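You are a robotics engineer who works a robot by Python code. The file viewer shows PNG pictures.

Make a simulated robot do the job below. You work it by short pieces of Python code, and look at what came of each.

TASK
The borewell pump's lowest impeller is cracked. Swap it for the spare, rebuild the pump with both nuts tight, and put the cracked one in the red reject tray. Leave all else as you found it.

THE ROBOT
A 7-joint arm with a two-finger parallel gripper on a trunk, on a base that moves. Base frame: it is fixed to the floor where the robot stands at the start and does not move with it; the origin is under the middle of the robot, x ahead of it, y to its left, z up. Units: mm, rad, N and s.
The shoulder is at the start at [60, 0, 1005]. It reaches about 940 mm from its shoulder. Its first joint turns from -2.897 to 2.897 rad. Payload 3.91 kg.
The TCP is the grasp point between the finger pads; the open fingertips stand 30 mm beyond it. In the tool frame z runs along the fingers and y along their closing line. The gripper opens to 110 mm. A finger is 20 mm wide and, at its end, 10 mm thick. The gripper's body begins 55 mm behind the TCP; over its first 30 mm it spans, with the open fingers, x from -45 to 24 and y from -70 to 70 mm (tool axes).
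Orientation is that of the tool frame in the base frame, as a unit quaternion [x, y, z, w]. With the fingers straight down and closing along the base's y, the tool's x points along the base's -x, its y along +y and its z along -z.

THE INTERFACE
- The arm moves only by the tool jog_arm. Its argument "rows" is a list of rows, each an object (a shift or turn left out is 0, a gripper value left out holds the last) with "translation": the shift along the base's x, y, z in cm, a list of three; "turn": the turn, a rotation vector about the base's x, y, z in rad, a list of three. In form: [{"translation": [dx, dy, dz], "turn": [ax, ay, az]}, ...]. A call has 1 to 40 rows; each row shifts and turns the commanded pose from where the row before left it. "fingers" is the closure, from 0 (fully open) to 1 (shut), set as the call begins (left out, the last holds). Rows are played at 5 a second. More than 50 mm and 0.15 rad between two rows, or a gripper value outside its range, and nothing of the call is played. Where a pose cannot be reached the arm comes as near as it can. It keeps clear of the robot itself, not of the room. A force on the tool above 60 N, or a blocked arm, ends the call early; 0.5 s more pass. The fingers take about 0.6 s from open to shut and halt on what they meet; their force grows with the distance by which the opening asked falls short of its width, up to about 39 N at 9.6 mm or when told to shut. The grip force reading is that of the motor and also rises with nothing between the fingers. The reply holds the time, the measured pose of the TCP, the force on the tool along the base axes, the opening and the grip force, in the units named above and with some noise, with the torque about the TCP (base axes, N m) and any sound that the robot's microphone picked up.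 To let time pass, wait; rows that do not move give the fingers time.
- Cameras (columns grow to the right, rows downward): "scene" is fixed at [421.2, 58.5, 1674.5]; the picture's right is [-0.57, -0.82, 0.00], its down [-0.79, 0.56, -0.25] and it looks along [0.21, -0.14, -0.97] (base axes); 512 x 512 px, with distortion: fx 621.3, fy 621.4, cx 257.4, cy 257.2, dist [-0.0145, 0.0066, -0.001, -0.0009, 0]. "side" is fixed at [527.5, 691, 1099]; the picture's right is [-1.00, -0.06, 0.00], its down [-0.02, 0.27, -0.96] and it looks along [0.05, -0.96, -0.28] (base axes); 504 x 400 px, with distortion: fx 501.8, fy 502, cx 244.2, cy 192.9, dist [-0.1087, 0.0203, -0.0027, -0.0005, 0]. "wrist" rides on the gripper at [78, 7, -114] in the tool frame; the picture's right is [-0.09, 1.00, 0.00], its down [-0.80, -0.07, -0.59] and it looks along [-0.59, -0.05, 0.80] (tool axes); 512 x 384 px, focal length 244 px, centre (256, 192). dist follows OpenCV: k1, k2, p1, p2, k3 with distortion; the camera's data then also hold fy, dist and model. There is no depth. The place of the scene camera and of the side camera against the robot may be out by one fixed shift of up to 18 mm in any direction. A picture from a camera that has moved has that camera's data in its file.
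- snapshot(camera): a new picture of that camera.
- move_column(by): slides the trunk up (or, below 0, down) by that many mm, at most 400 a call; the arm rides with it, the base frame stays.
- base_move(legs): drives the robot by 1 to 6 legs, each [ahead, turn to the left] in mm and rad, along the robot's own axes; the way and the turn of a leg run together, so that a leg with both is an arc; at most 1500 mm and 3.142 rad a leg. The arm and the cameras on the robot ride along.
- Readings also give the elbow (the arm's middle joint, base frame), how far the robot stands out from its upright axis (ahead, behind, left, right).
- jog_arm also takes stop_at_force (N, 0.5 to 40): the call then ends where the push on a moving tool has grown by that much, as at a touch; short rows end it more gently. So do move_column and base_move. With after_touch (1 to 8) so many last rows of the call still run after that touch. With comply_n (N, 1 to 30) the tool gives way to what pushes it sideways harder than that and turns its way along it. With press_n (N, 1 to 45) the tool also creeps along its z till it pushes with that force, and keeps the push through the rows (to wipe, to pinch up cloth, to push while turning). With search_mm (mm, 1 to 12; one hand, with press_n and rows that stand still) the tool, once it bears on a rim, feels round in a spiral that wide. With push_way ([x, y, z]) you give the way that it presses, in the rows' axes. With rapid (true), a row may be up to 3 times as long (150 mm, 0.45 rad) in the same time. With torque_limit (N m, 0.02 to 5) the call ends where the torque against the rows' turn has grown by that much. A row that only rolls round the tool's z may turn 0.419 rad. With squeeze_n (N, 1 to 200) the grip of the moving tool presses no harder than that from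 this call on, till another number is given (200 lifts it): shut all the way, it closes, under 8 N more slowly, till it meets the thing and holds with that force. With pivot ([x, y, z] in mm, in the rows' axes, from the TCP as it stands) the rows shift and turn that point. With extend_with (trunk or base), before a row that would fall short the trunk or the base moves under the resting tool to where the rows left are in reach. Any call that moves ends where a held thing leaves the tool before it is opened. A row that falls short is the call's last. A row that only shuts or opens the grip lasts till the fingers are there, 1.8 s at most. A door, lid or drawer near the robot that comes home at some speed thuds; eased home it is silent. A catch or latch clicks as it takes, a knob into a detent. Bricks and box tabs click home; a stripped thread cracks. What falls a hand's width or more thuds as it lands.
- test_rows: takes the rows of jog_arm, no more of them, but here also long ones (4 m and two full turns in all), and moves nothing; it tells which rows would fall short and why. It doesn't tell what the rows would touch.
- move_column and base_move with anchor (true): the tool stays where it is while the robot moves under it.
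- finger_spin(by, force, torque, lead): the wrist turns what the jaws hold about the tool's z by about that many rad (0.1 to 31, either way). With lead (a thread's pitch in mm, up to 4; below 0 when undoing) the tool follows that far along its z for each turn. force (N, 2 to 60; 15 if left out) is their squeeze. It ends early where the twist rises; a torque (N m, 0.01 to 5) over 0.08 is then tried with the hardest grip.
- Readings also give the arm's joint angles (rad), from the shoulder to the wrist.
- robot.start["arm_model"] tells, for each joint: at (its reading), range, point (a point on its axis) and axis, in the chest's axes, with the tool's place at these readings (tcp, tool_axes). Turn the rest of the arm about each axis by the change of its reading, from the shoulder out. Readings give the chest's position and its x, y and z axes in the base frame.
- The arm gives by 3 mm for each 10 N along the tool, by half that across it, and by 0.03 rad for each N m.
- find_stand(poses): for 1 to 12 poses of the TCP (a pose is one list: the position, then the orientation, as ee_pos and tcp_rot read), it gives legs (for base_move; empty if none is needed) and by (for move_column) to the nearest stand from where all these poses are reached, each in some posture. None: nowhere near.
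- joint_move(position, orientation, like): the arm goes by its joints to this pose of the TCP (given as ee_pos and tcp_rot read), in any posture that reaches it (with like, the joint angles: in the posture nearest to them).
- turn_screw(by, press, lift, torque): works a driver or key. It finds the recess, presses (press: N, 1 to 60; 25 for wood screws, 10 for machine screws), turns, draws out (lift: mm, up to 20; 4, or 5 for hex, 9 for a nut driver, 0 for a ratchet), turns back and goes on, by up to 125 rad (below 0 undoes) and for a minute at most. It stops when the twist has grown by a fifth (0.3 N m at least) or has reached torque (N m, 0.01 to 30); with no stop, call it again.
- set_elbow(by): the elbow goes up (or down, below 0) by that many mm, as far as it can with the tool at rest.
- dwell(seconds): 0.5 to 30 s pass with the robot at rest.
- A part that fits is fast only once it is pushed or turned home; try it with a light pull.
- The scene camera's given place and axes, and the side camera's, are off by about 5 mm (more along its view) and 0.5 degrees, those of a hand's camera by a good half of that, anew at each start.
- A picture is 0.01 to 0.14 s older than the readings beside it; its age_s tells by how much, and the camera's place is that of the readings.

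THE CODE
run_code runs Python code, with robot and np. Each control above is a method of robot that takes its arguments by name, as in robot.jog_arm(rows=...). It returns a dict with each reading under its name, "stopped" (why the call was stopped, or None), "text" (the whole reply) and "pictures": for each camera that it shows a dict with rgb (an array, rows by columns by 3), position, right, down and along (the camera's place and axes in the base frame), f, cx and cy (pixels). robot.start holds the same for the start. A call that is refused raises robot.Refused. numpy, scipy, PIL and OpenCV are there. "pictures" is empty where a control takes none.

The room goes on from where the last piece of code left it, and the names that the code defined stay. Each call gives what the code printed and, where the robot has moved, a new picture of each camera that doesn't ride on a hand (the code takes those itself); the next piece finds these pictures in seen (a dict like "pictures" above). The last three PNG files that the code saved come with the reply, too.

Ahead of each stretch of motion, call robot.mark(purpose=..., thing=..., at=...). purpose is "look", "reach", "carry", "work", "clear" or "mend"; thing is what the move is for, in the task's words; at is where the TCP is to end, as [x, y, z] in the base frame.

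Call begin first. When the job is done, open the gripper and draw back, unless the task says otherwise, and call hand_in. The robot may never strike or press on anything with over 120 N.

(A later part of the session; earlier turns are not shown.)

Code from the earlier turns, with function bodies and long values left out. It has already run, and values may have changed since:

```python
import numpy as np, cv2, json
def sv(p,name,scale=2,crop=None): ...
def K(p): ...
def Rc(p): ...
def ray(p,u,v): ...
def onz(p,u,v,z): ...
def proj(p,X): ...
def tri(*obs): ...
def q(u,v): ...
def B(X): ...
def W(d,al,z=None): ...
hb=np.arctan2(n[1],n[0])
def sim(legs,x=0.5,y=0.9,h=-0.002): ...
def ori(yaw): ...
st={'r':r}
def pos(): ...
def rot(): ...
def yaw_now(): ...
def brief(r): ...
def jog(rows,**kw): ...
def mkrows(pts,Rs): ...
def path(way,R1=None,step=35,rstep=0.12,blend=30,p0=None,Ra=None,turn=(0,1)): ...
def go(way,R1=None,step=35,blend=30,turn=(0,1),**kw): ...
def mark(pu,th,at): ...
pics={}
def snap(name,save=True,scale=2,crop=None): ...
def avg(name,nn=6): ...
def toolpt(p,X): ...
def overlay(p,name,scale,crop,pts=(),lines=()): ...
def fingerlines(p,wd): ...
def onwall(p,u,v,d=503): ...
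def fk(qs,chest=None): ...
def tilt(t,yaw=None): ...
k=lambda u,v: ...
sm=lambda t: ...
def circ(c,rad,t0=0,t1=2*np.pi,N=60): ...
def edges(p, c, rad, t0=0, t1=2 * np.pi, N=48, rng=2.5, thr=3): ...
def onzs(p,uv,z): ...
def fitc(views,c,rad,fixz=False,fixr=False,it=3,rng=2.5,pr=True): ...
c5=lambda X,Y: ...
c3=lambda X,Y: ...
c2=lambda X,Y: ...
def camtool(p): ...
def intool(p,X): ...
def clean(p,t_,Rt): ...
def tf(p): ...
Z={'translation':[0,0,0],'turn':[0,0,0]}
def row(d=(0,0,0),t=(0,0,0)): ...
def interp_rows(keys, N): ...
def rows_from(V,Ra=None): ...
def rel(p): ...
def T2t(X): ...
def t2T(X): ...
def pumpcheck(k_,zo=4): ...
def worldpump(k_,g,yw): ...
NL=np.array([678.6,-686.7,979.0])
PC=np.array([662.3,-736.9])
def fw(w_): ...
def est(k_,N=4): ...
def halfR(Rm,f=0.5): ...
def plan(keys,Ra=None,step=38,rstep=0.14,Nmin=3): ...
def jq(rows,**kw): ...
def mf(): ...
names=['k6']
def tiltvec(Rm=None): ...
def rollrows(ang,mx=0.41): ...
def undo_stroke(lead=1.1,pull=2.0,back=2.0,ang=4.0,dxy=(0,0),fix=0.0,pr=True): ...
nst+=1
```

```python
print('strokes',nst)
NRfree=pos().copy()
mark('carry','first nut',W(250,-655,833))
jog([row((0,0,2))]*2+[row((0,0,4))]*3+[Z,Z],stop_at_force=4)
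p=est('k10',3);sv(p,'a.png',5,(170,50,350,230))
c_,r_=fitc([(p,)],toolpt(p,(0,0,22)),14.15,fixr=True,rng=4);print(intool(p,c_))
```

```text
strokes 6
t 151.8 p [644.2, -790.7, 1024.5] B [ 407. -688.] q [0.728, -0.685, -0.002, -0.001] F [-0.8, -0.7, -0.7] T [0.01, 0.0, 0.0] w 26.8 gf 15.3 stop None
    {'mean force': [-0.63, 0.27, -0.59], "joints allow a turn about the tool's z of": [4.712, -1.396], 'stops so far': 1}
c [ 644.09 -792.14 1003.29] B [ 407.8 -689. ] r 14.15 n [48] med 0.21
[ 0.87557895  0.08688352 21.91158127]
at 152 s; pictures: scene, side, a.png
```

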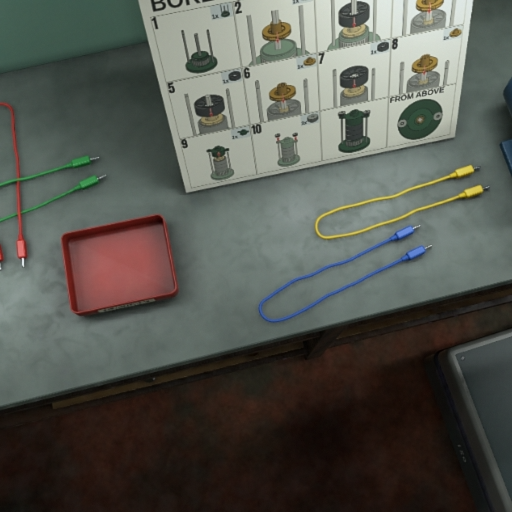

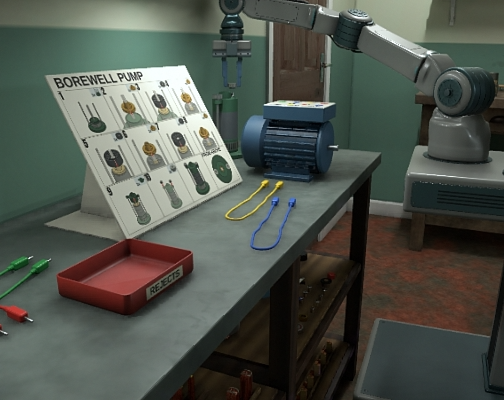

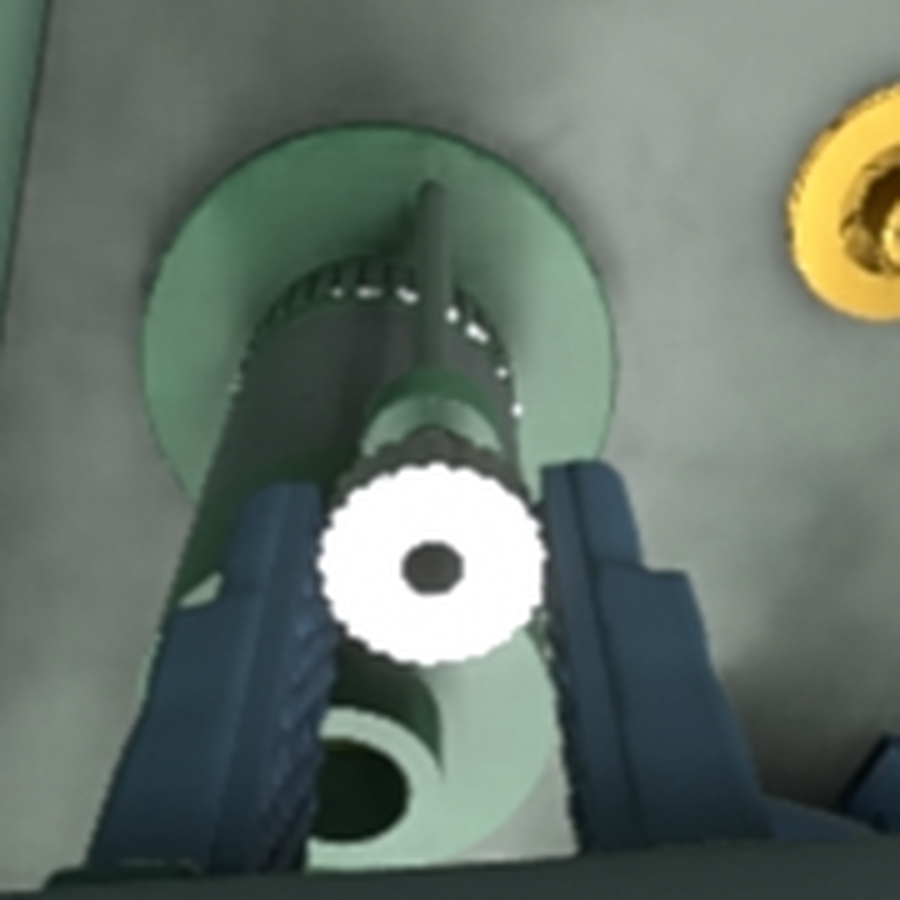

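```python
N1=W(250,-655,834)
rows=path([W(330,-672,1024),N1+[0,0,75],N1+[0,0,12]],step=32,blend=45)
t_=robot.test_rows(rows=rows)['text'];print(t_)
if 'every row' in t_:
    mark('carry','first nut',N1)
    jog(rows);print(st['r']['joint angles'],st['r']['elbow'],tiltvec())
    p=est('k11',3);sv(p,'w.png',2)
```

```text
every row is in reach
t 154.3 p [508.7, -704.0, 844.3] B [ 250. -656.] q [0.728, -0.686, 0.001, 0.0] F [0.8, 0.0, -0.8] T [-0.01, 0.02, -0.02] w 26.8 gf 15.4 stop None
    {"joints allow a turn about the tool's z of": [4.538, -1.92], 'stops so far': 1}
[-2.182, -1.199, -1.758, 1.918, -1.272, 1.279, -1.072] [205.3, -851.1, 1140.4] [-0.0013712  -0.00145515  0.        ]
at 154 s; pictures: scene, side, w.png
```

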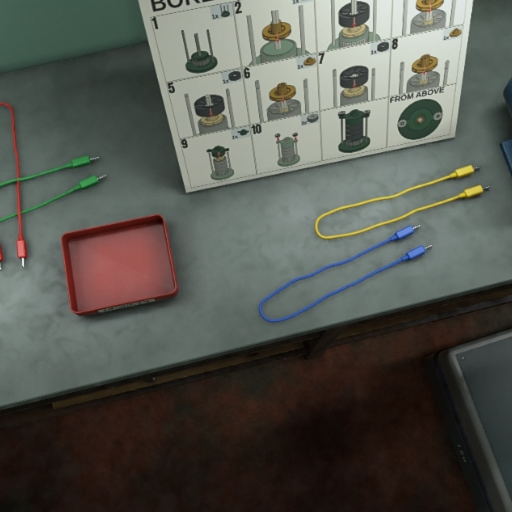

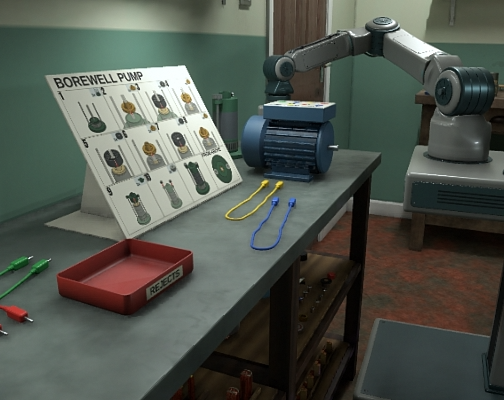

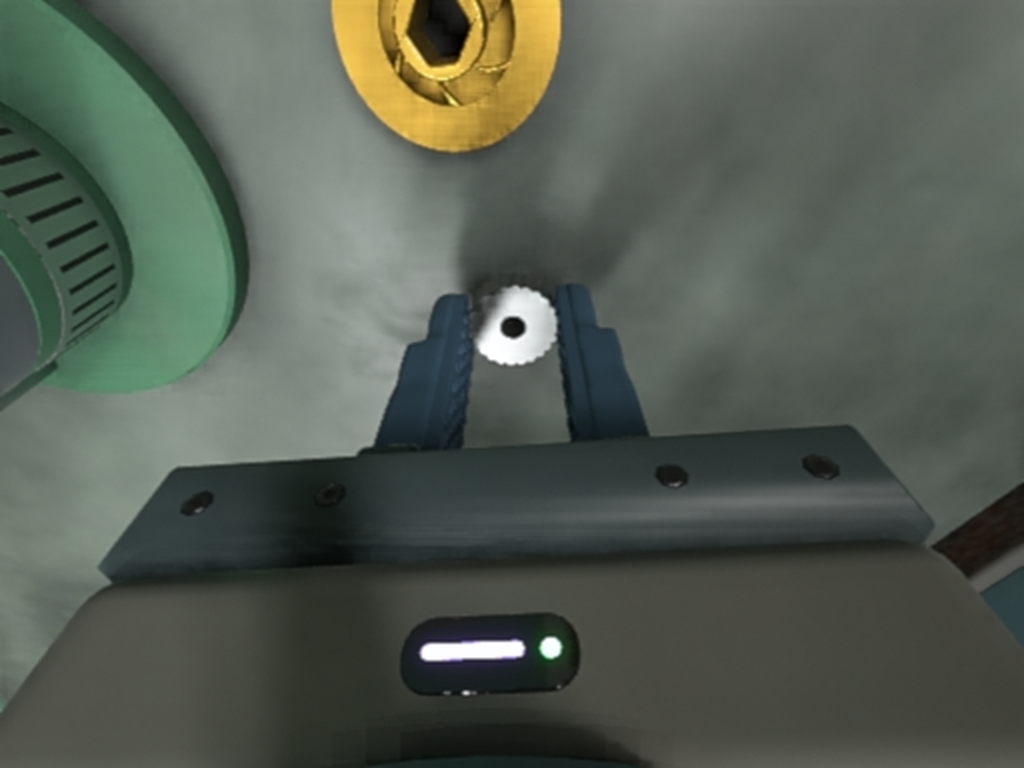

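```python
def touch(dist,step=2.0,F=3,**kw):
    N=int(np.ceil(dist/step));return jog([row((0,0,-step))]*N,stop_at_force=F,**kw)
touch(18)
p=est('k12',3)
c_,r_=fitc([(p,)],toolpt(p,(0,0,22)),14,fixr=True,rng=4);print(intool(p,c_),p['tcp'])
sv(p,'a.png',3,(120,0,400,230))
```

```text
t 156.2 p [508.7, -702.1, 835.0] B [ 249. -654.] q [0.728, -0.686, 0.001, 0.0] F [-0.9, 0.3, 1.4] T [-0.01, 0.03, -0.02] w 26.8 gf 15.1 stop stopped in row 7: the force on the tool changed by as much as was asked; the commanded pose now lies on the row's line, as far along as the tool got
    {"joints allow a turn about the tool's z of": [4.538, -1.92], 'stops so far': 1, 'stopped in row 7': "the force on the tool changed by as much as was asked; the commanded pose now lies on the row's line, as far along as the tool got"}
c [ 509.43 -703.79  813.47] B [ 250.3 -655.1] r 14 n [45] med 0.22
[8.66993505e-01 1.37895157e-03 2.21332526e+01] [ 509.37197746 -702.9285165   835.60682602]
at 156 s; pictures: scene, side, a.png
```

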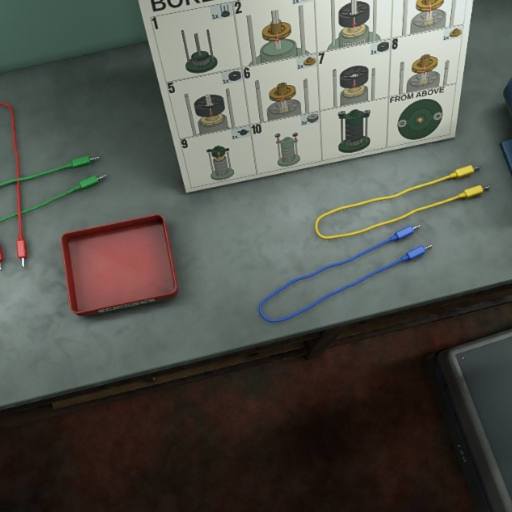

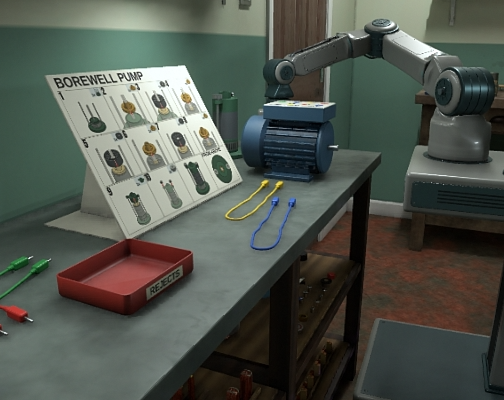

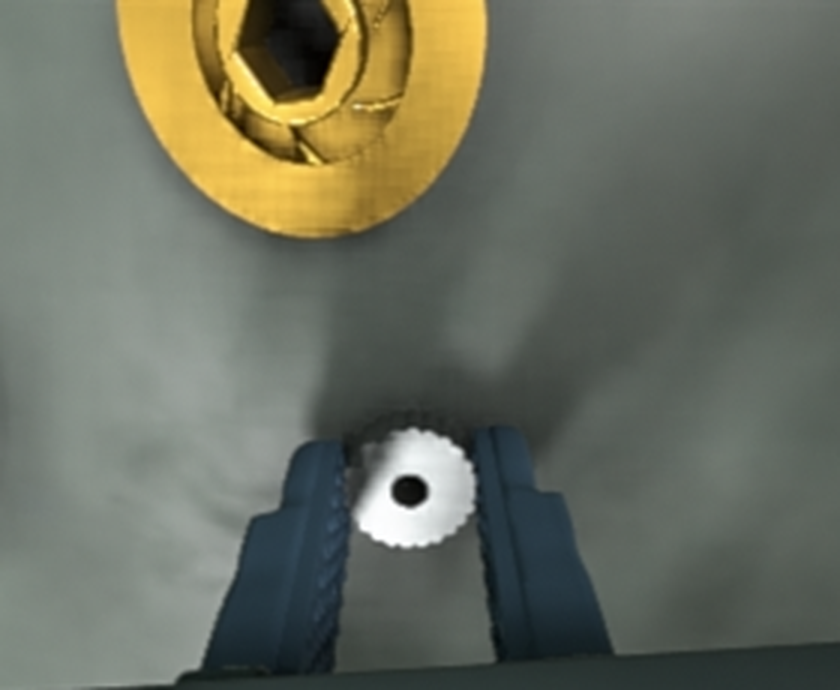

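```python
parts={'nut1':dict(p=p['tcp'].copy(),yaw=yaw_now())}
mark('clear','first nut',pos()+[0,0,60])
jq([Z],fingers=fw(42))
s0=p['tcp'];y0=yaw_now();y1=hb-0.4
TN=np.array([NL[0],NL[1],1024])
rows=plan([(0,s0,y0),(0.17,s0+[0,0,55],y0-0.15),(0.55,W(275,-645,1015),y0-1.3),(0.82,W(375,-595,1036),y1+0.3),(1,TN,y1)],halfR(p['R']),rstep=0.148);print(len(rows))
t_=robot.test_rows(rows=rows)['text'];print(t_)
if 'every row' in t_:
    mark('reach','second nut',TN)
    jog(rows);print(st['r']['joint angles'],tiltvec())
    p=est('l1');print(p['tcp'])
    c_,_=fitc([(p,)],NL,13.95,fixr=True,rng=4);print(intool(p,c_))
    c2_,r_=fitc([(p,)],NL,13.9,fixz=True,rng=4);print(intool(p,c2_))
    overlay(p,'a.png',4,(60,30,360,230),lines=[circ(c_,13.9)])
```

```text
26
every row is in reach
t 162.3 p [679.1, -685.0, 1024.8] B [ 402. -576.] q [0.374, 0.927, 0.0, 0.0] F [-0.5, -0.1, -0.5] T [-0.01, 0.02, 0.01] w 41.7 gf 0.0 stop None
    {"joints allow a turn about the tool's z of": [2.094, -4.014], 'stops so far': 1}
[-2.751, -0.942, -2.089, 1.028, -0.78, 1.531, 0.897] [ 0. -0.  0.]
[ 678.76922163 -684.52582554 1025.85833874]
c [ 678.29 -687.81  977.84] B [ 402.1 -579.4] r 13.95 n [48] med 0.2
[-1.89712998 -2.68988869 48.02040438]
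c [ 677.92 -687.35  979.  ] B [ 401.6 -579.1] r 13.85 n [48] med 0.21
[-1.31793387 -2.61149671 46.85982062]
at 162 s; pictures: scene, side, a.png
```

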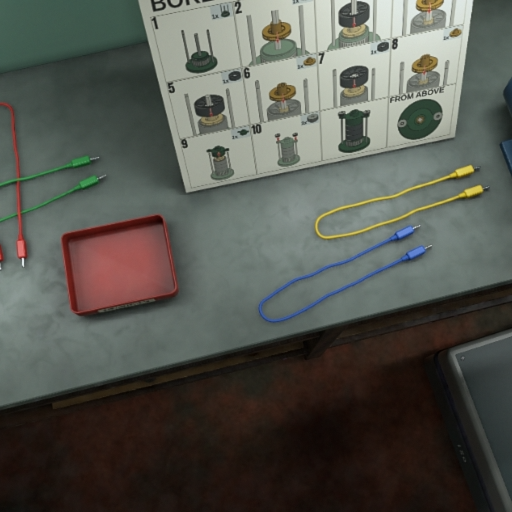

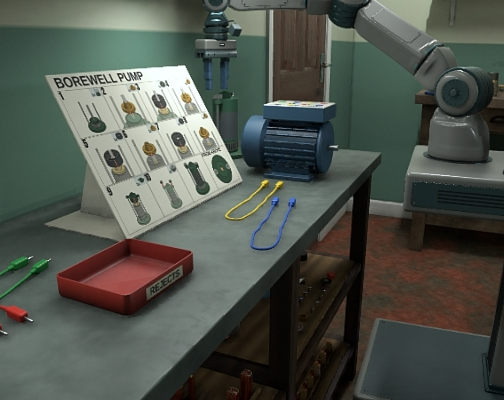

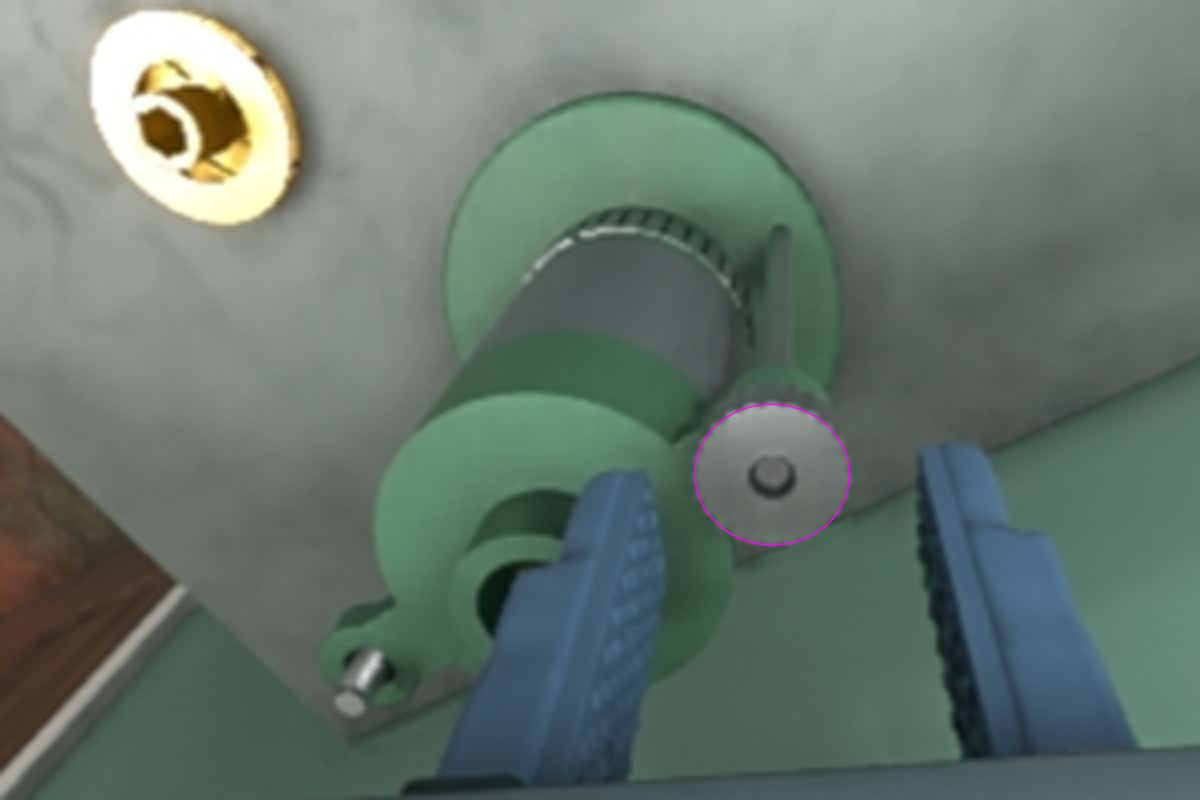

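```python
def hshift(p,xy):
    d=p['R'].apply([xy[0],xy[1],0]);d[2]=0;return d
d=hshift(p,(-1.8,-2.7))
mark('reach','second nut',pos()+d+[0,0,-26.5])
jog([row(d+[0,0,-6]),row((0,0,-11)),row((0,0,-6.5)),row((0,0,-3))],fingers=fw(37),stop_at_force=8)
p=est('l2');c_,_=fitc([(p,)],NL,13.95,fixr=True,rng=4);e_=intool(p,c_);print(e_)
if np.hypot(e_[0],e_[1])<1.5:
    mark('work','second nut',pos())
    jog([Z,Z],fingers=1.0)
    for i in range(4):
        r=jq([row(t=(0,0,0.06 if i<2 else 0.12))]);print(round(yaw_now(),3),r['ft_torque'],r['ft_force'])
```

```text
t 163.8 p [678.2, -687.9, 997.8] B [ 402. -580.] q [0.375, 0.927, 0.0, 0.0] F [-1.1, 0.4, 0.1] T [0.02, 0.03, 0.04] w 37.0 gf 0.1 stop None
    {"joints allow a turn about the tool's z of": [2.094, -4.014], 'stops so far': 1}
c [ 678.63 -686.86  978.56] B [ 402.1 -578.4] r 13.95 n [48] med 0.24
[5.93999115e-01 1.74523337e-03 1.98068931e+01]
t 164.6 p [678.1, -687.9, 997.9] B [ 402. -580.] q [0.375, 0.927, 0.001, -0.001] F [-0.1, 0.1, 0.8] T [-0.01, -0.02, -0.02] w 26.3 gf 38.4 stop None
    {'mean force': [-0.03, -0.18, 0.15], "joints allow a turn about the tool's z of": [2.094, -4.014], 'stops so far': 1}
-0.707 [0.01, -0.05, -0.03] [0.0, -0.1, 0.0]
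-0.652 [0.0, -0.02, -0.05] [3.4, -0.5, 1.0]
-0.526 [0.02, 0.01, -0.08] [2.2, -2.5, -0.5]
-0.407 [0.05, 0.01, -0.05] [2.8, -1.7, 0.9]
at 167 s; pictures: scene, side
```

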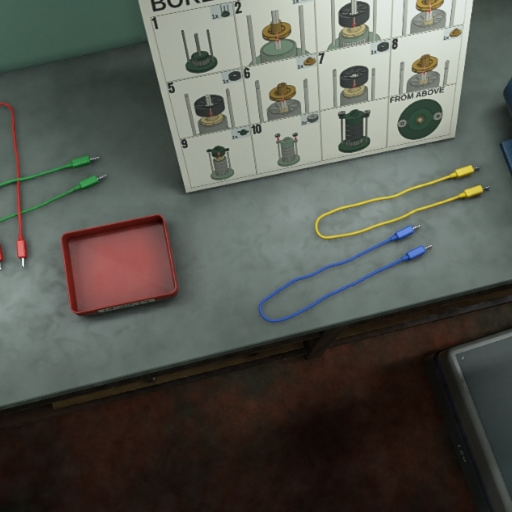

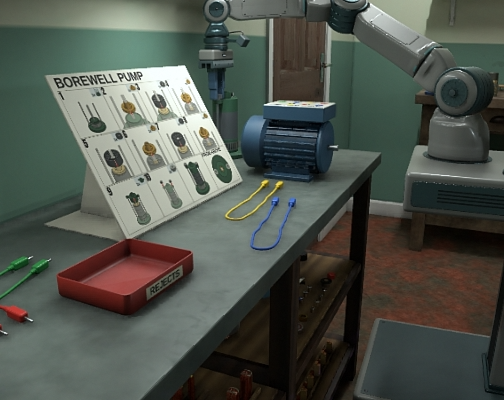

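```python
ang=hb+2.0-yaw_now()
r=jq([row((0.3,-0.2,0.7))]+rollrows(ang)+[Z,Z],fingers=fw(23));print(pos(),mf(),tiltvec().round(3))
tot=ang+0.36;names=[]
def undo2(lead=1.0,pull=0,back=0,ang=4.0):
    F0=mf();dxy=np.clip(F0[:2]*0.05,-0.4,0.4) if False else (0,0)
    tv=tiltvec();pre=[row((0,0,-back),-0.5*tv if np.linalg.norm(tv)>0.012 else (0,0,0))]
    r=jq(pre+rollrows(-ang),fingers=fw(37))
    if r['stopped']: return None
    pa=pos()
    jq([Z],fingers=fw(23))
    r=jq([row((0,0,lead))]+rollrows(ang)+([row((0,0,pull)),Z,Z,Z] if pull else [Z,Z]))
    print('start',pa,'end',pos(),tiltvec().round(3),'F',mf(),'T',r['ft_torque'],'w',r['gripper_width'],'yaw',round(yaw_now(),3),'t',r['t'])
    return mf() if not r['stopped'] else None
for i in range(4):
    F=undo2();tot+=4;k_='l3_%d'%i;est(k_,1);names.append(k_)
    if F is None or np.hypot(*F[:2])>8: break
print(tot,st['r']['joint angles'])
sv(np.hstack([pics[k_]['rgb'][60:230,215:300] for k_ in names]),'a.png',4)
```

```text
[ 677.4 -687.1  998.3] [-4.37  5.65 -0.04] [ 0.006  0.    -0.   ]
start [ 677.9 -689.4  997.3] end [ 678.2 -687.8  999.9] [-0.003 -0.003  0.   ] F [-3.33  2.09  0.29] T [0.03, -0.05, -0.02] w 26.9 yaw 1.634 t 176.0
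start [ 676.9 -688.   998.8] end [ 677.7 -688.   999.3] [ 0.005  0.006 -0.   ] F [-1.9   4.09  0.05] T [0.07, 0.09, -0.04] w 27.2 yaw 1.639 t 183.0
start [ 678.2 -688.4 1000.5] end [ 678.7 -688.1 1001.1] [ 0.003  0.    -0.   ] F [0.62 3.22 0.65] T [0.02, 0.0, -0.05] w 27.4 yaw 1.636 t 190.0
start [ 679.2 -689.  1001.4] end [ 680.1 -687.2 1002.5] [ 0.002 -0.004  0.   ] F [1.8  2.69 0.48] T [0.04, 0.03, -0.04] w 27.2 yaw 1.633 t 196.6
18.398703868309877 [-2.653, -1.189, -1.632, 1.079, -1.203, 1.695, -1.351]
at 197 s; pictures: scene, side, a.png
```

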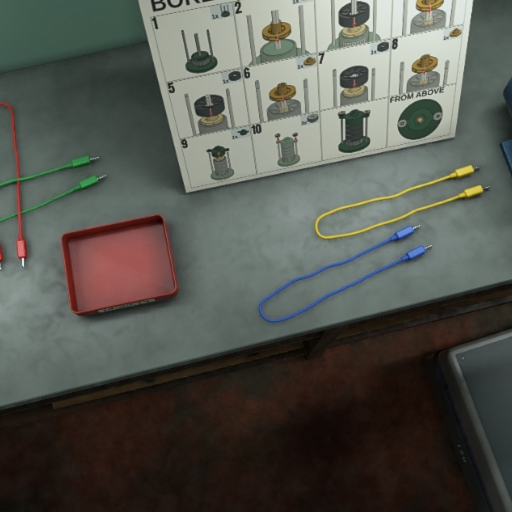

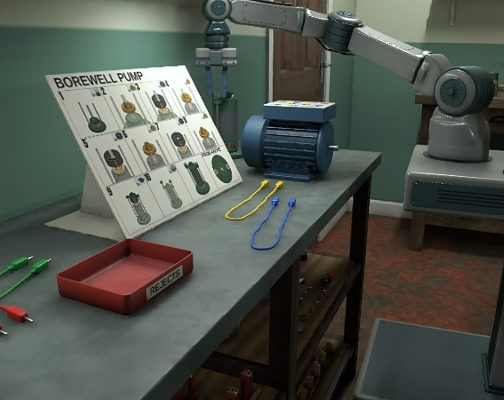

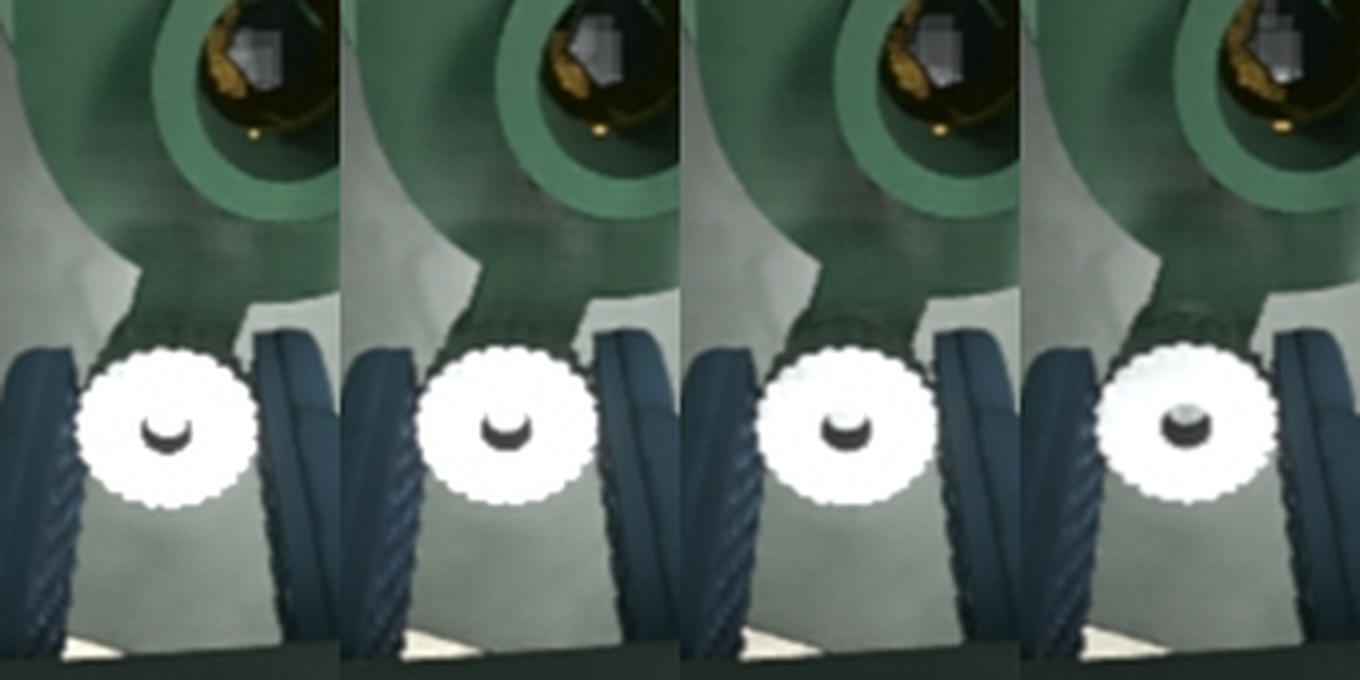

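```python
back=0;names=['l3_3']
for i in range(3):
    F=undo2(pull=3.0,back=back);back=3.0;tot+=4;k_='l4_%d'%i;est(k_,1);names.append(k_)
    if F is None or F[2]>-1.5 or np.hypot(*F[:2])>8: break
print(tot)
sv(np.hstack([pics[k_]['rgb'][60:230,215:300] for k_ in names]),'a.png',4)
```

```text
start [ 678.4 -688.8 1001.1] end [ 678.7 -687.3 1002.1] [ 0.001  0.004 -0.   ] F [ 0.57  3.36 -5.1 ] T [0.16, -0.06, -0.03] w 27.0 yaw 1.634 t 203.6
start [ 678.1 -687.8 1003.6] end [ 678.8 -687.  1005.1] [-0.003  0.003  0.   ] F [ 1.    2.52 -1.35] T [0.09, -0.06, 0.01] w 26.5 yaw 1.639 t 210.3
26.398703868309877
at 210 s; pictures: scene, side, a.png
```

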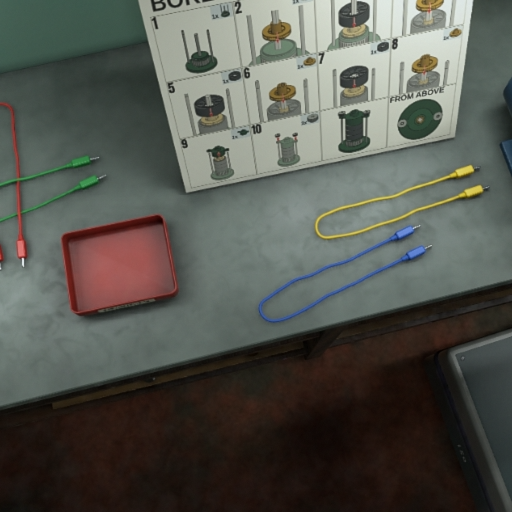

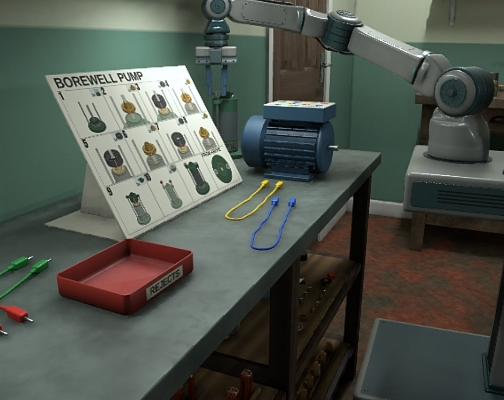

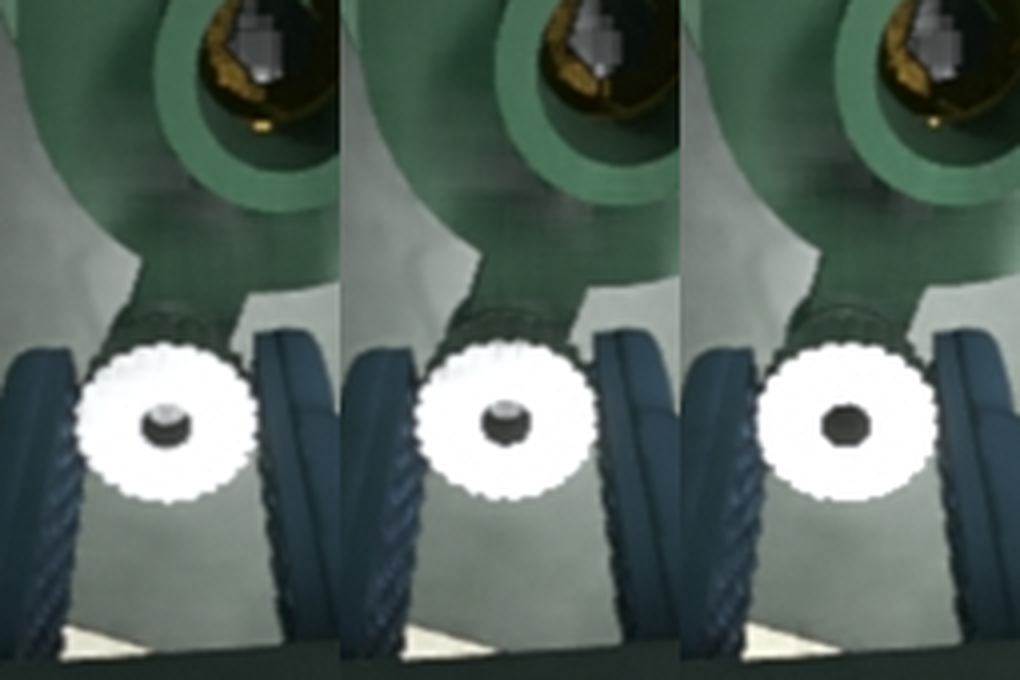

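```python
N2=W(185,-655,834)
mark('carry','second nut',N2)
r=jog([row((0,0,2.5))]*2+[row((0,0,4.5))]*3,stop_at_force=4)
if r['stopped'] is None:
    p=est('l5',2)
    rows=path([W(390,-585,1030),W(270,-650,1030),N2+[0,0,75],N2+[0,0,9]],step=32,blend=45)
    t_=robot.test_rows(rows=rows)['text'];print(t_)
    if 'every row' in t_:
        jog(rows);print(st['r']['joint angles'],st['r']['elbow'],tiltvec())
        touch(16)
        p=est('l6',3);sv(p,'w.png',2)
        c_,r_=fitc([(p,)],toolpt(p,(0,0,22)),14,fixr=True,rng=4);print(intool(p,c_),p['tcp'])
```

```text
t 211.7 p [679.2, -689.3, 1027.5] B [ 404. -580.] q [0.728, -0.686, -0.001, 0.001] F [-0.1, 0.4, -0.7] T [-0.01, 0.02, 0.0] w 26.5 gf 14.8 stop None
    {"joints allow a turn about the tool's z of": [4.538, -1.571], 'stops so far': 1}
every row is in reach
t 214.8 p [445.3, -681.3, 841.7] B [ 182. -657.] q [0.728, -0.685, -0.001, 0.001] F [0.8, 0.2, -1.3] T [0.01, -0.02, 0.01] w 26.5 gf 15.2 stop None
    {"joints allow a turn about the tool's z of": [4.538, -2.094], 'stops so far': 1}
[-2.068, -1.173, -1.724, 2.147, -1.304, 1.239, -0.953] [163.3, -863.2, 1150.6] [-8.60679076e-05  2.82823147e-03  0.00000000e+00]
t 216.5 p [446.7, -679.8, 831.7] B [ 183. -655.] q [0.728, -0.686, -0.001, 0.001] F [1.1, -0.3, 0.2] T [0.01, 0.0, 0.01] w 26.5 gf 14.7 stop stopped in row 6: the force on the tool changed by as much as was asked; the commanded pose now lies on the row's line, as far along as the tool got
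    {"joints allow a turn about the tool's z of": [4.538, -2.094], 'stops so far': 1, 'stopped in row 6': "the force on the tool changed by as much as was asked; the commanded pose now lies on the row's line, as far along as the tool got"}
c [ 447.24 -680.29  811.91] B [ 183.9 -655.6] r 14 n [47] med 0.2
[-0.1833714   0.03462249 20.59854375] [ 447.34544865 -680.44485571  832.50515658]
at 216 s; pictures: scene, side, w.png
```

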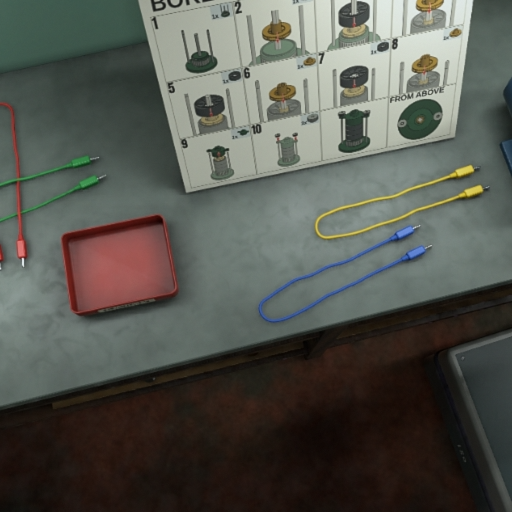

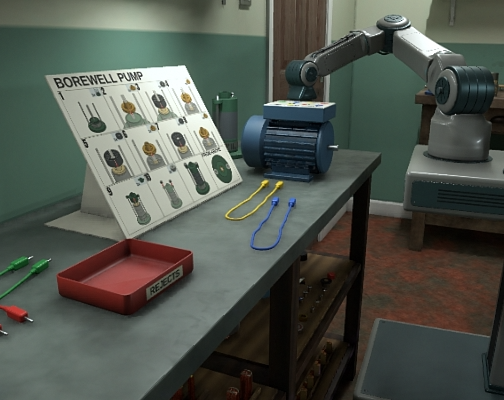

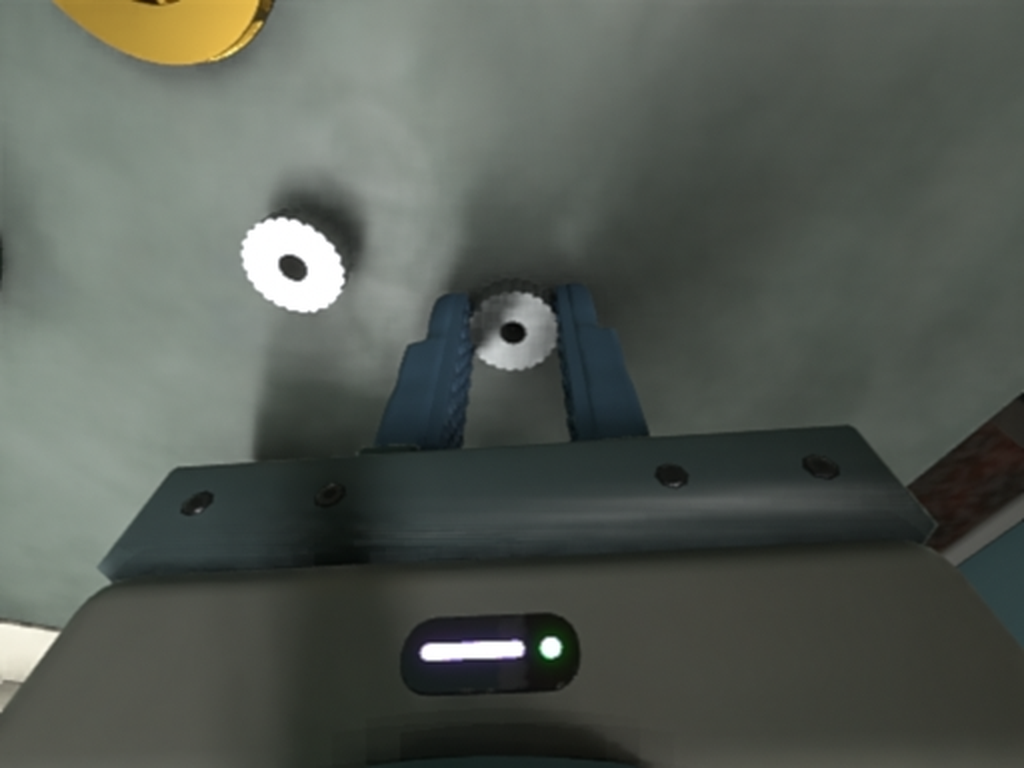

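```python
parts['nut2']=dict(p=p['tcp'].copy(),yaw=yaw_now())
mark('clear','second nut',pos()+[0,0,60])
jq([Z],fingers=fw(46))
s0=p['tcp'];y0=yaw_now();y1=hb+0.06
TB=np.array([PC[0]+0.5,PC[1],1028])
rows=plan([(0,s0,y0),(0.2,s0+[0,0,60],y0-0.25),(0.58,W(255,-645,1015),y0-1.15),(0.83,W(372,-633,1038),y1+0.25),(1,TB,y1)],halfR(p['R']),rstep=0.148);print(len(rows))
t_=robot.test_rows(rows=rows)['text'];print(t_)
if 'every row' in t_:
    mark('reach','pump cap',TB)
    jog(rows);print(st['r']['joint angles'],tiltvec())
    p=est('c1');print(p['tcp'])
    c_,r_=fitc([(p,)],[*PC,982],11.85,fixr=True,rng=5);print(intool(p,c_))
    c2_,r_=fitc([(p,)],[*c_[:2],982],11.85,fixz=True,rng=4);print(intool(p,c2_))
    overlay(p,'a.png',4,(110,30,410,230),lines=[circ(c_,11.85)])
```

```text
19
every row is in reach
t 221.2 p [664.2, -737.0, 1028.4] B [ 407. -630.] q [0.153, 0.988, 0.0, 0.002] F [0.8, 0.5, 0.2] T [-0.05, -0.01, 0.02] w 45.7 gf 0.0 stop None
    {"joints allow a turn about the tool's z of": [2.793, -3.491], 'stops so far': 1}
[-2.641, -0.983, -1.984, 1.026, -0.867, 1.569, 0.386] [-0.00061227 -0.00395375  0.        ]
[ 663.18879604 -736.81253423 1029.09542044]
c [ 662.33 -738.32  981.86] B [ 405.4 -632.3] r 11.85 n [48] med 0.05
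[ 0.54448194 -1.74637219 47.22923882]
c [ 662.26 -738.29  982.  ] B [ 405.3 -632.3] r 11.83 n [48] med 0.09
[ 0.62259387 -1.73838473 47.09152919]
at 221 s; pictures: scene, side, a.png
```

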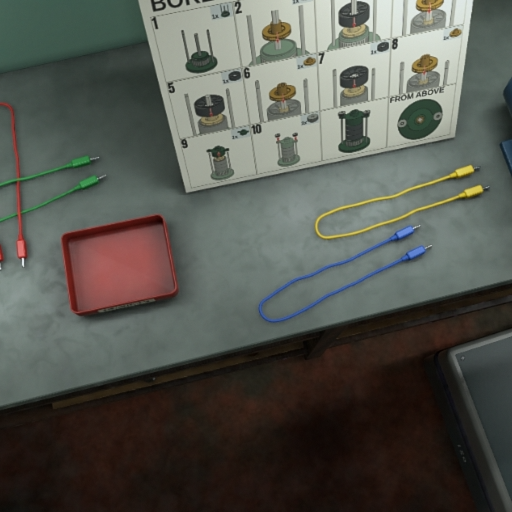

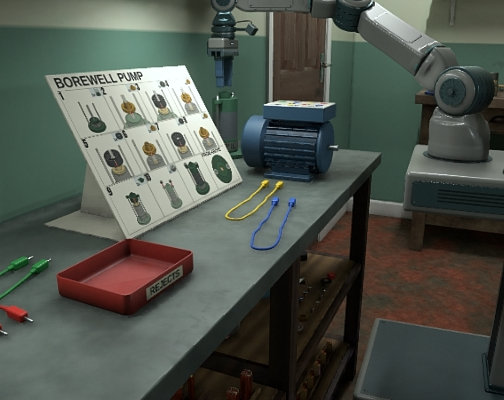

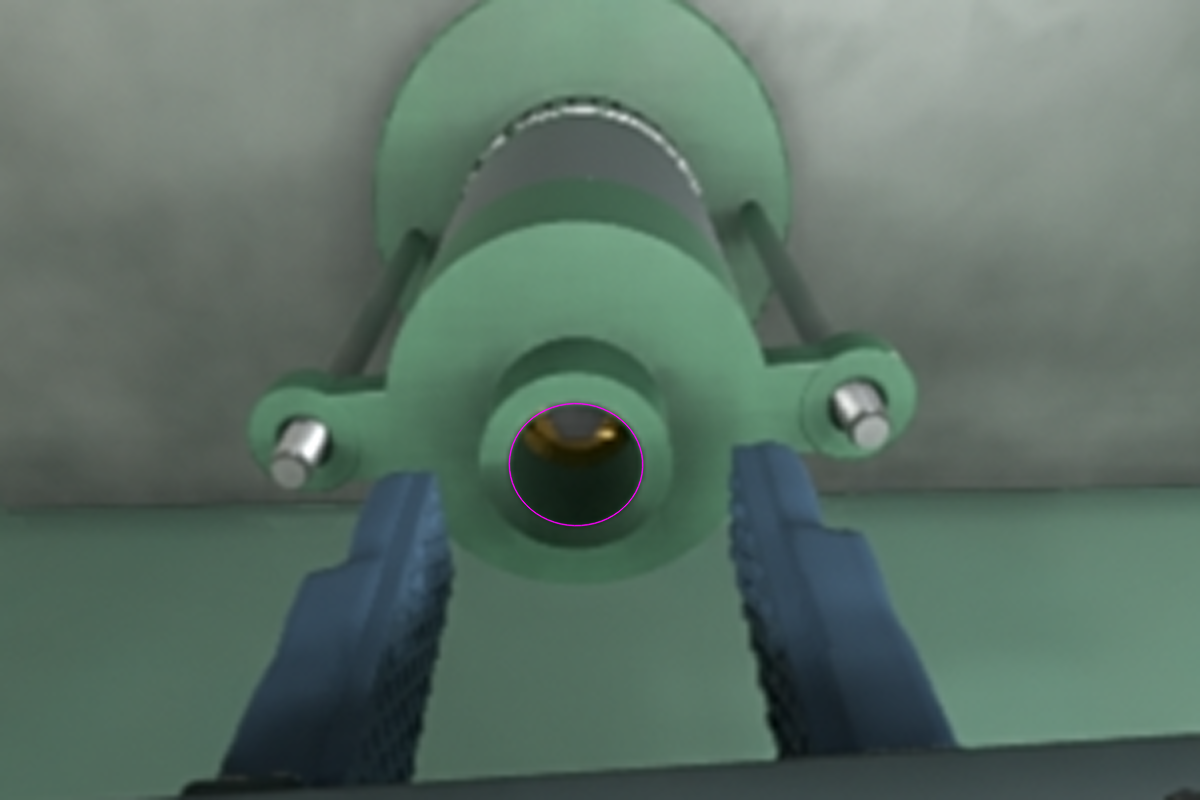

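```python
d=hshift(p,(0.5,-1.7))
mark('reach','pump cap',pos()+d+[0,0,-30.5])
r=jog([row(d+[0,0,-7]),row((0,0,-12)),row((0,0,-8)),row((0,0,-3.5))],stop_at_force=8)
p=est('c2');c_,r_=fitc([(p,)],[*PC,982],11.85,fixr=True,rng=5);e_=intool(p,c_);print(e_)
if np.hypot(*e_[:2])<1.6 and r['stopped'] is None:
    jog([Z,Z,Z],fingers=1.0);p=est('c3');capgrip=p['tcp'].copy()
    mark('carry','pump cap',W(425,-785,868))
    r=jog([row((0,0,2))]*2+[row((0,0,4.5))]*9+[Z,Z],stop_at_force=14)
    p=est('c4');sv(np.hstack([pics[k_]['rgb'][0:230,130:390] for k_ in ['c3','c4']]),'a.png',3)
```

```text
t 223.0 p [662.2, -738.1, 997.0] B [ 405. -632.] q [0.153, 0.988, 0.0, 0.002] F [0.2, 0.4, -0.6] T [0.03, -0.02, -0.01] w 45.7 gf 0.0 stop None
    {"joints allow a turn about the tool's z of": [2.793, -3.491], 'stops so far': 1}
c [ 661.95 -738.78  981.53] B [ 405.2 -632.8] r 11.85 n [48] med 0.08
[-0.46605409 -0.7314487  15.79899597]
t 223.9 p [662.3, -737.5, 997.4] B [ 405. -632.] q [0.153, 0.988, 0.001, 0.002] F [0.4, 0.4, -0.3] T [0.12, -0.01, 0.02] w 33.7 gf 38.5 stop None
    {'mean force': [-0.35, -0.12, 0.29], "joints allow a turn about the tool's z of": [2.793, -3.491], 'stops so far': 1}
t 226.8 p [662.6, -738.7, 1040.9] B [ 406. -633.] q [0.153, 0.988, 0.0, 0.002] F [0.3, 0.3, -5.4] T [-0.01, 0.03, 0.01] w 33.7 gf 38.6 stop None
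    {'mean force': [0.0, -0.1, -6.07], "joints allow a turn about the tool's z of": [2.793, -3.491], 'stops so far': 1}
at 227 s; pictures: scene, side, a.png
```

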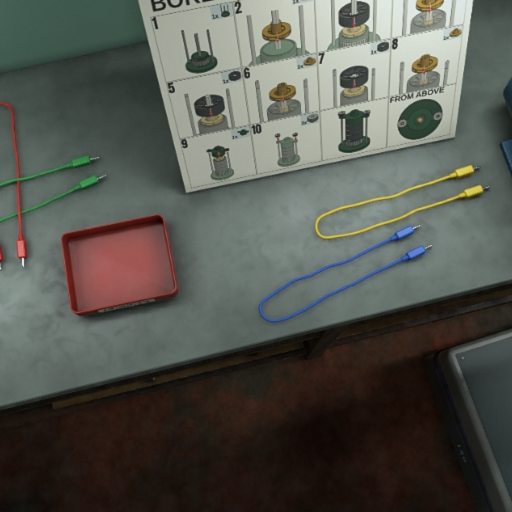

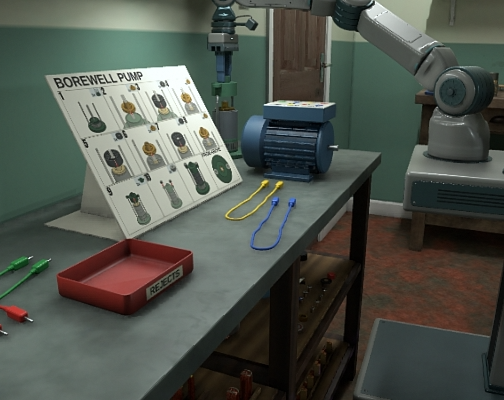

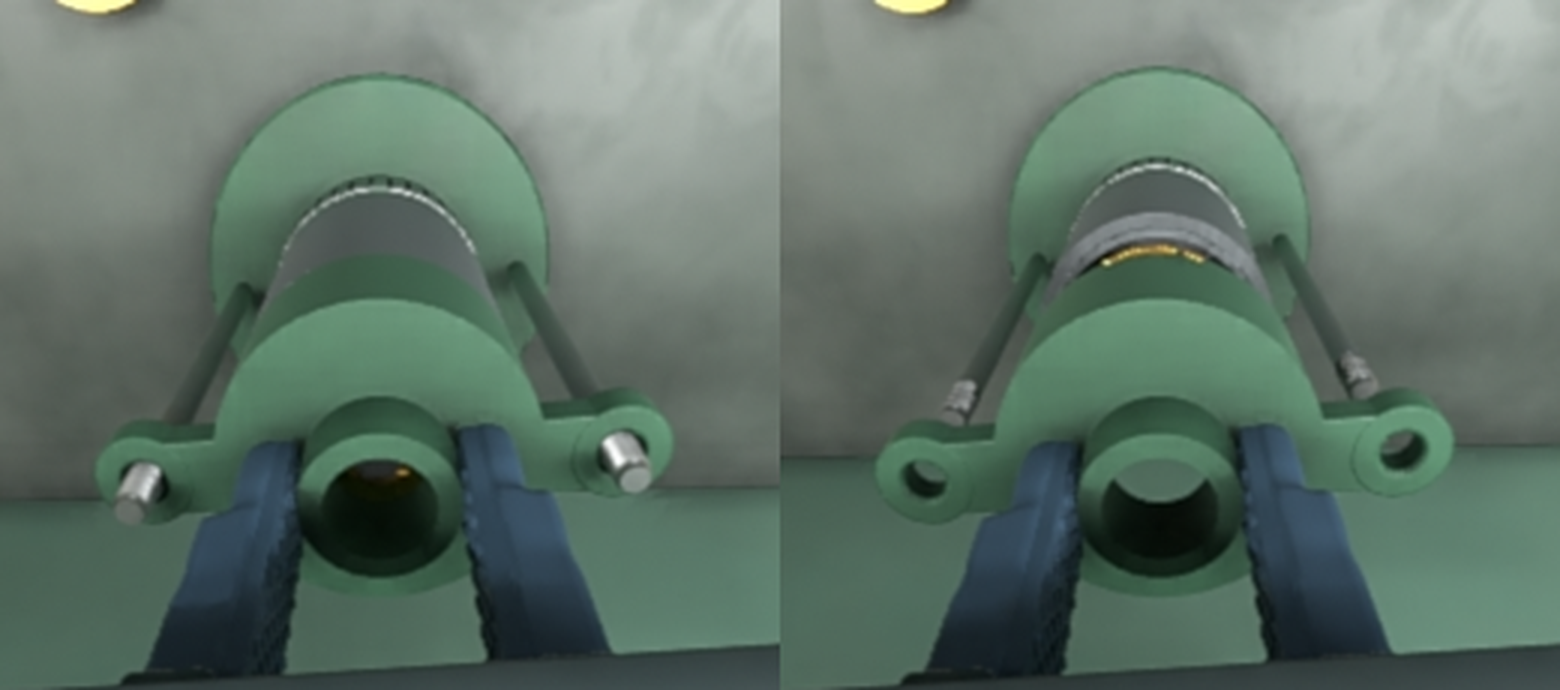

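```python
def side(name='b.png',crop=(195,55,265,165),scale=9,N=6,lines=(),pts=()):
    ps=[robot.snapshot(camera='side')['pictures']['side'] for i in range(N)]
    q_=dict(ps[0]);q_['rgb']=(255*(np.mean([x['rgb'].astype(float) for x in ps],0)/255)**0.75).astype(np.uint8)
    overlay(q_,name,scale,crop,lines=lines,pts=pts);return q_
s1=side(pts=[[*PC,z] for z in (930,950,970,990,1010)])
```

```text
at 227 s; pictures: b.png
```

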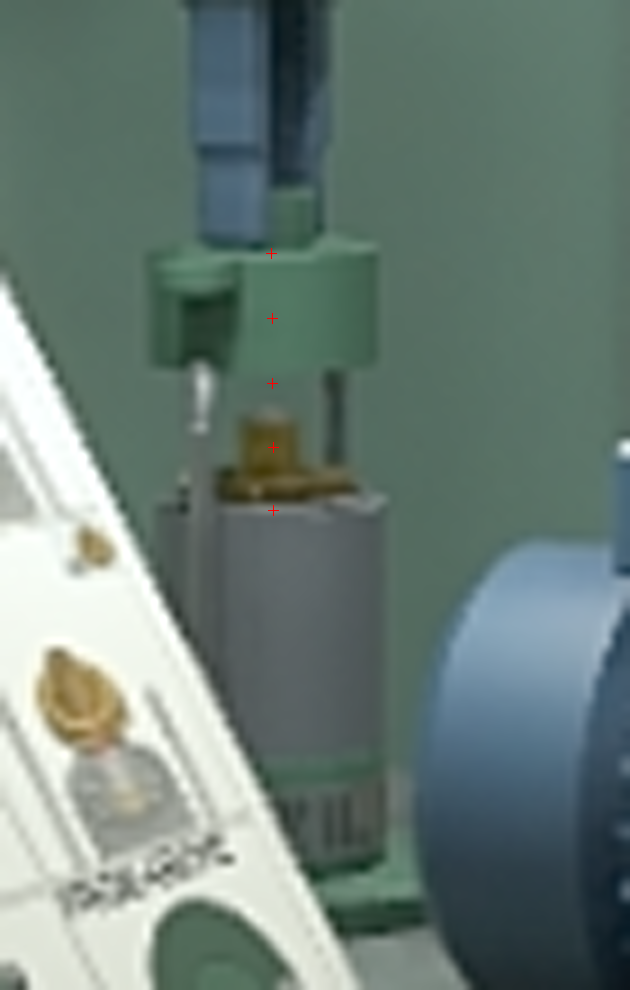

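```python
CAP=W(435,-785,868)
rows=path([pos()+[0,0,15],W(392,-770,1054),W(432,-785,950),CAP+[0,0,9]],step=30,blend=30)
t_=robot.test_rows(rows=rows)['text'];print(t_)
pp=pos()+np.cumsum([np.array(r_['translation'])*10 for r_ in rows],0);print([(int(B(x)[0]),int(B(x)[1]),int(x[2])) for x in pp])
if 'every row' in t_:
    r=jog(rows);print(st['r']['joint angles'],st['r']['elbow'],tiltvec())
    if r['stopped'] is None:
        p=est('c5',3)
        touch(20,F=7)
        p=est('c6',3);sv(p,'w.png',2)
```

```text
every row is in reach
[(405, -637, 1053), (402, -666, 1055), (399, -696, 1055), (397, -725, 1054), (394, -754, 1052), (400, -773, 1032), (411, -777, 1005), (421, -781, 978), (429, -784, 950), (433, -785, 921), (434, -785, 891), (435, -785, 877)]
t 229.6 p [635.8, -891.1, 877.7] B [ 436. -784.] q [0.153, 0.988, 0.0, 0.002] F [-0.5, -0.1, -6.4] T [-0.01, 0.01, -0.02] w 33.7 gf 39.0 stop None
    {"joints allow a turn about the tool's z of": [2.967, -3.142], 'stops so far': 1}
[-2.487, -1.216, -2.077, 0.956, -0.984, 1.395, 0.143] [297.6, -805.4, 1121.9] [-0.00061227 -0.00395375  0.        ]
t 231.8 p [633.8, -889.3, 866.7] B [ 433. -783.] q [0.153, 0.988, 0.001, 0.002] F [-0.9, 0.7, -3.5] T [0.09, 0.01, -0.03] w 33.7 gf 39.4 stop stopped in row 8: the force on the tool changed by as much as was asked; the commanded pose now lies on the row's line, as far along as the tool got
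    {"joints allow a turn about the tool's z of": [2.967, -3.142], 'stops so far': 1, 'stopped in row 8': "the force on the tool changed by as much as was asked; the commanded pose now lies on the row's line, as far along as the tool got"}
at 232 s; pictures: scene, side, w.png
```

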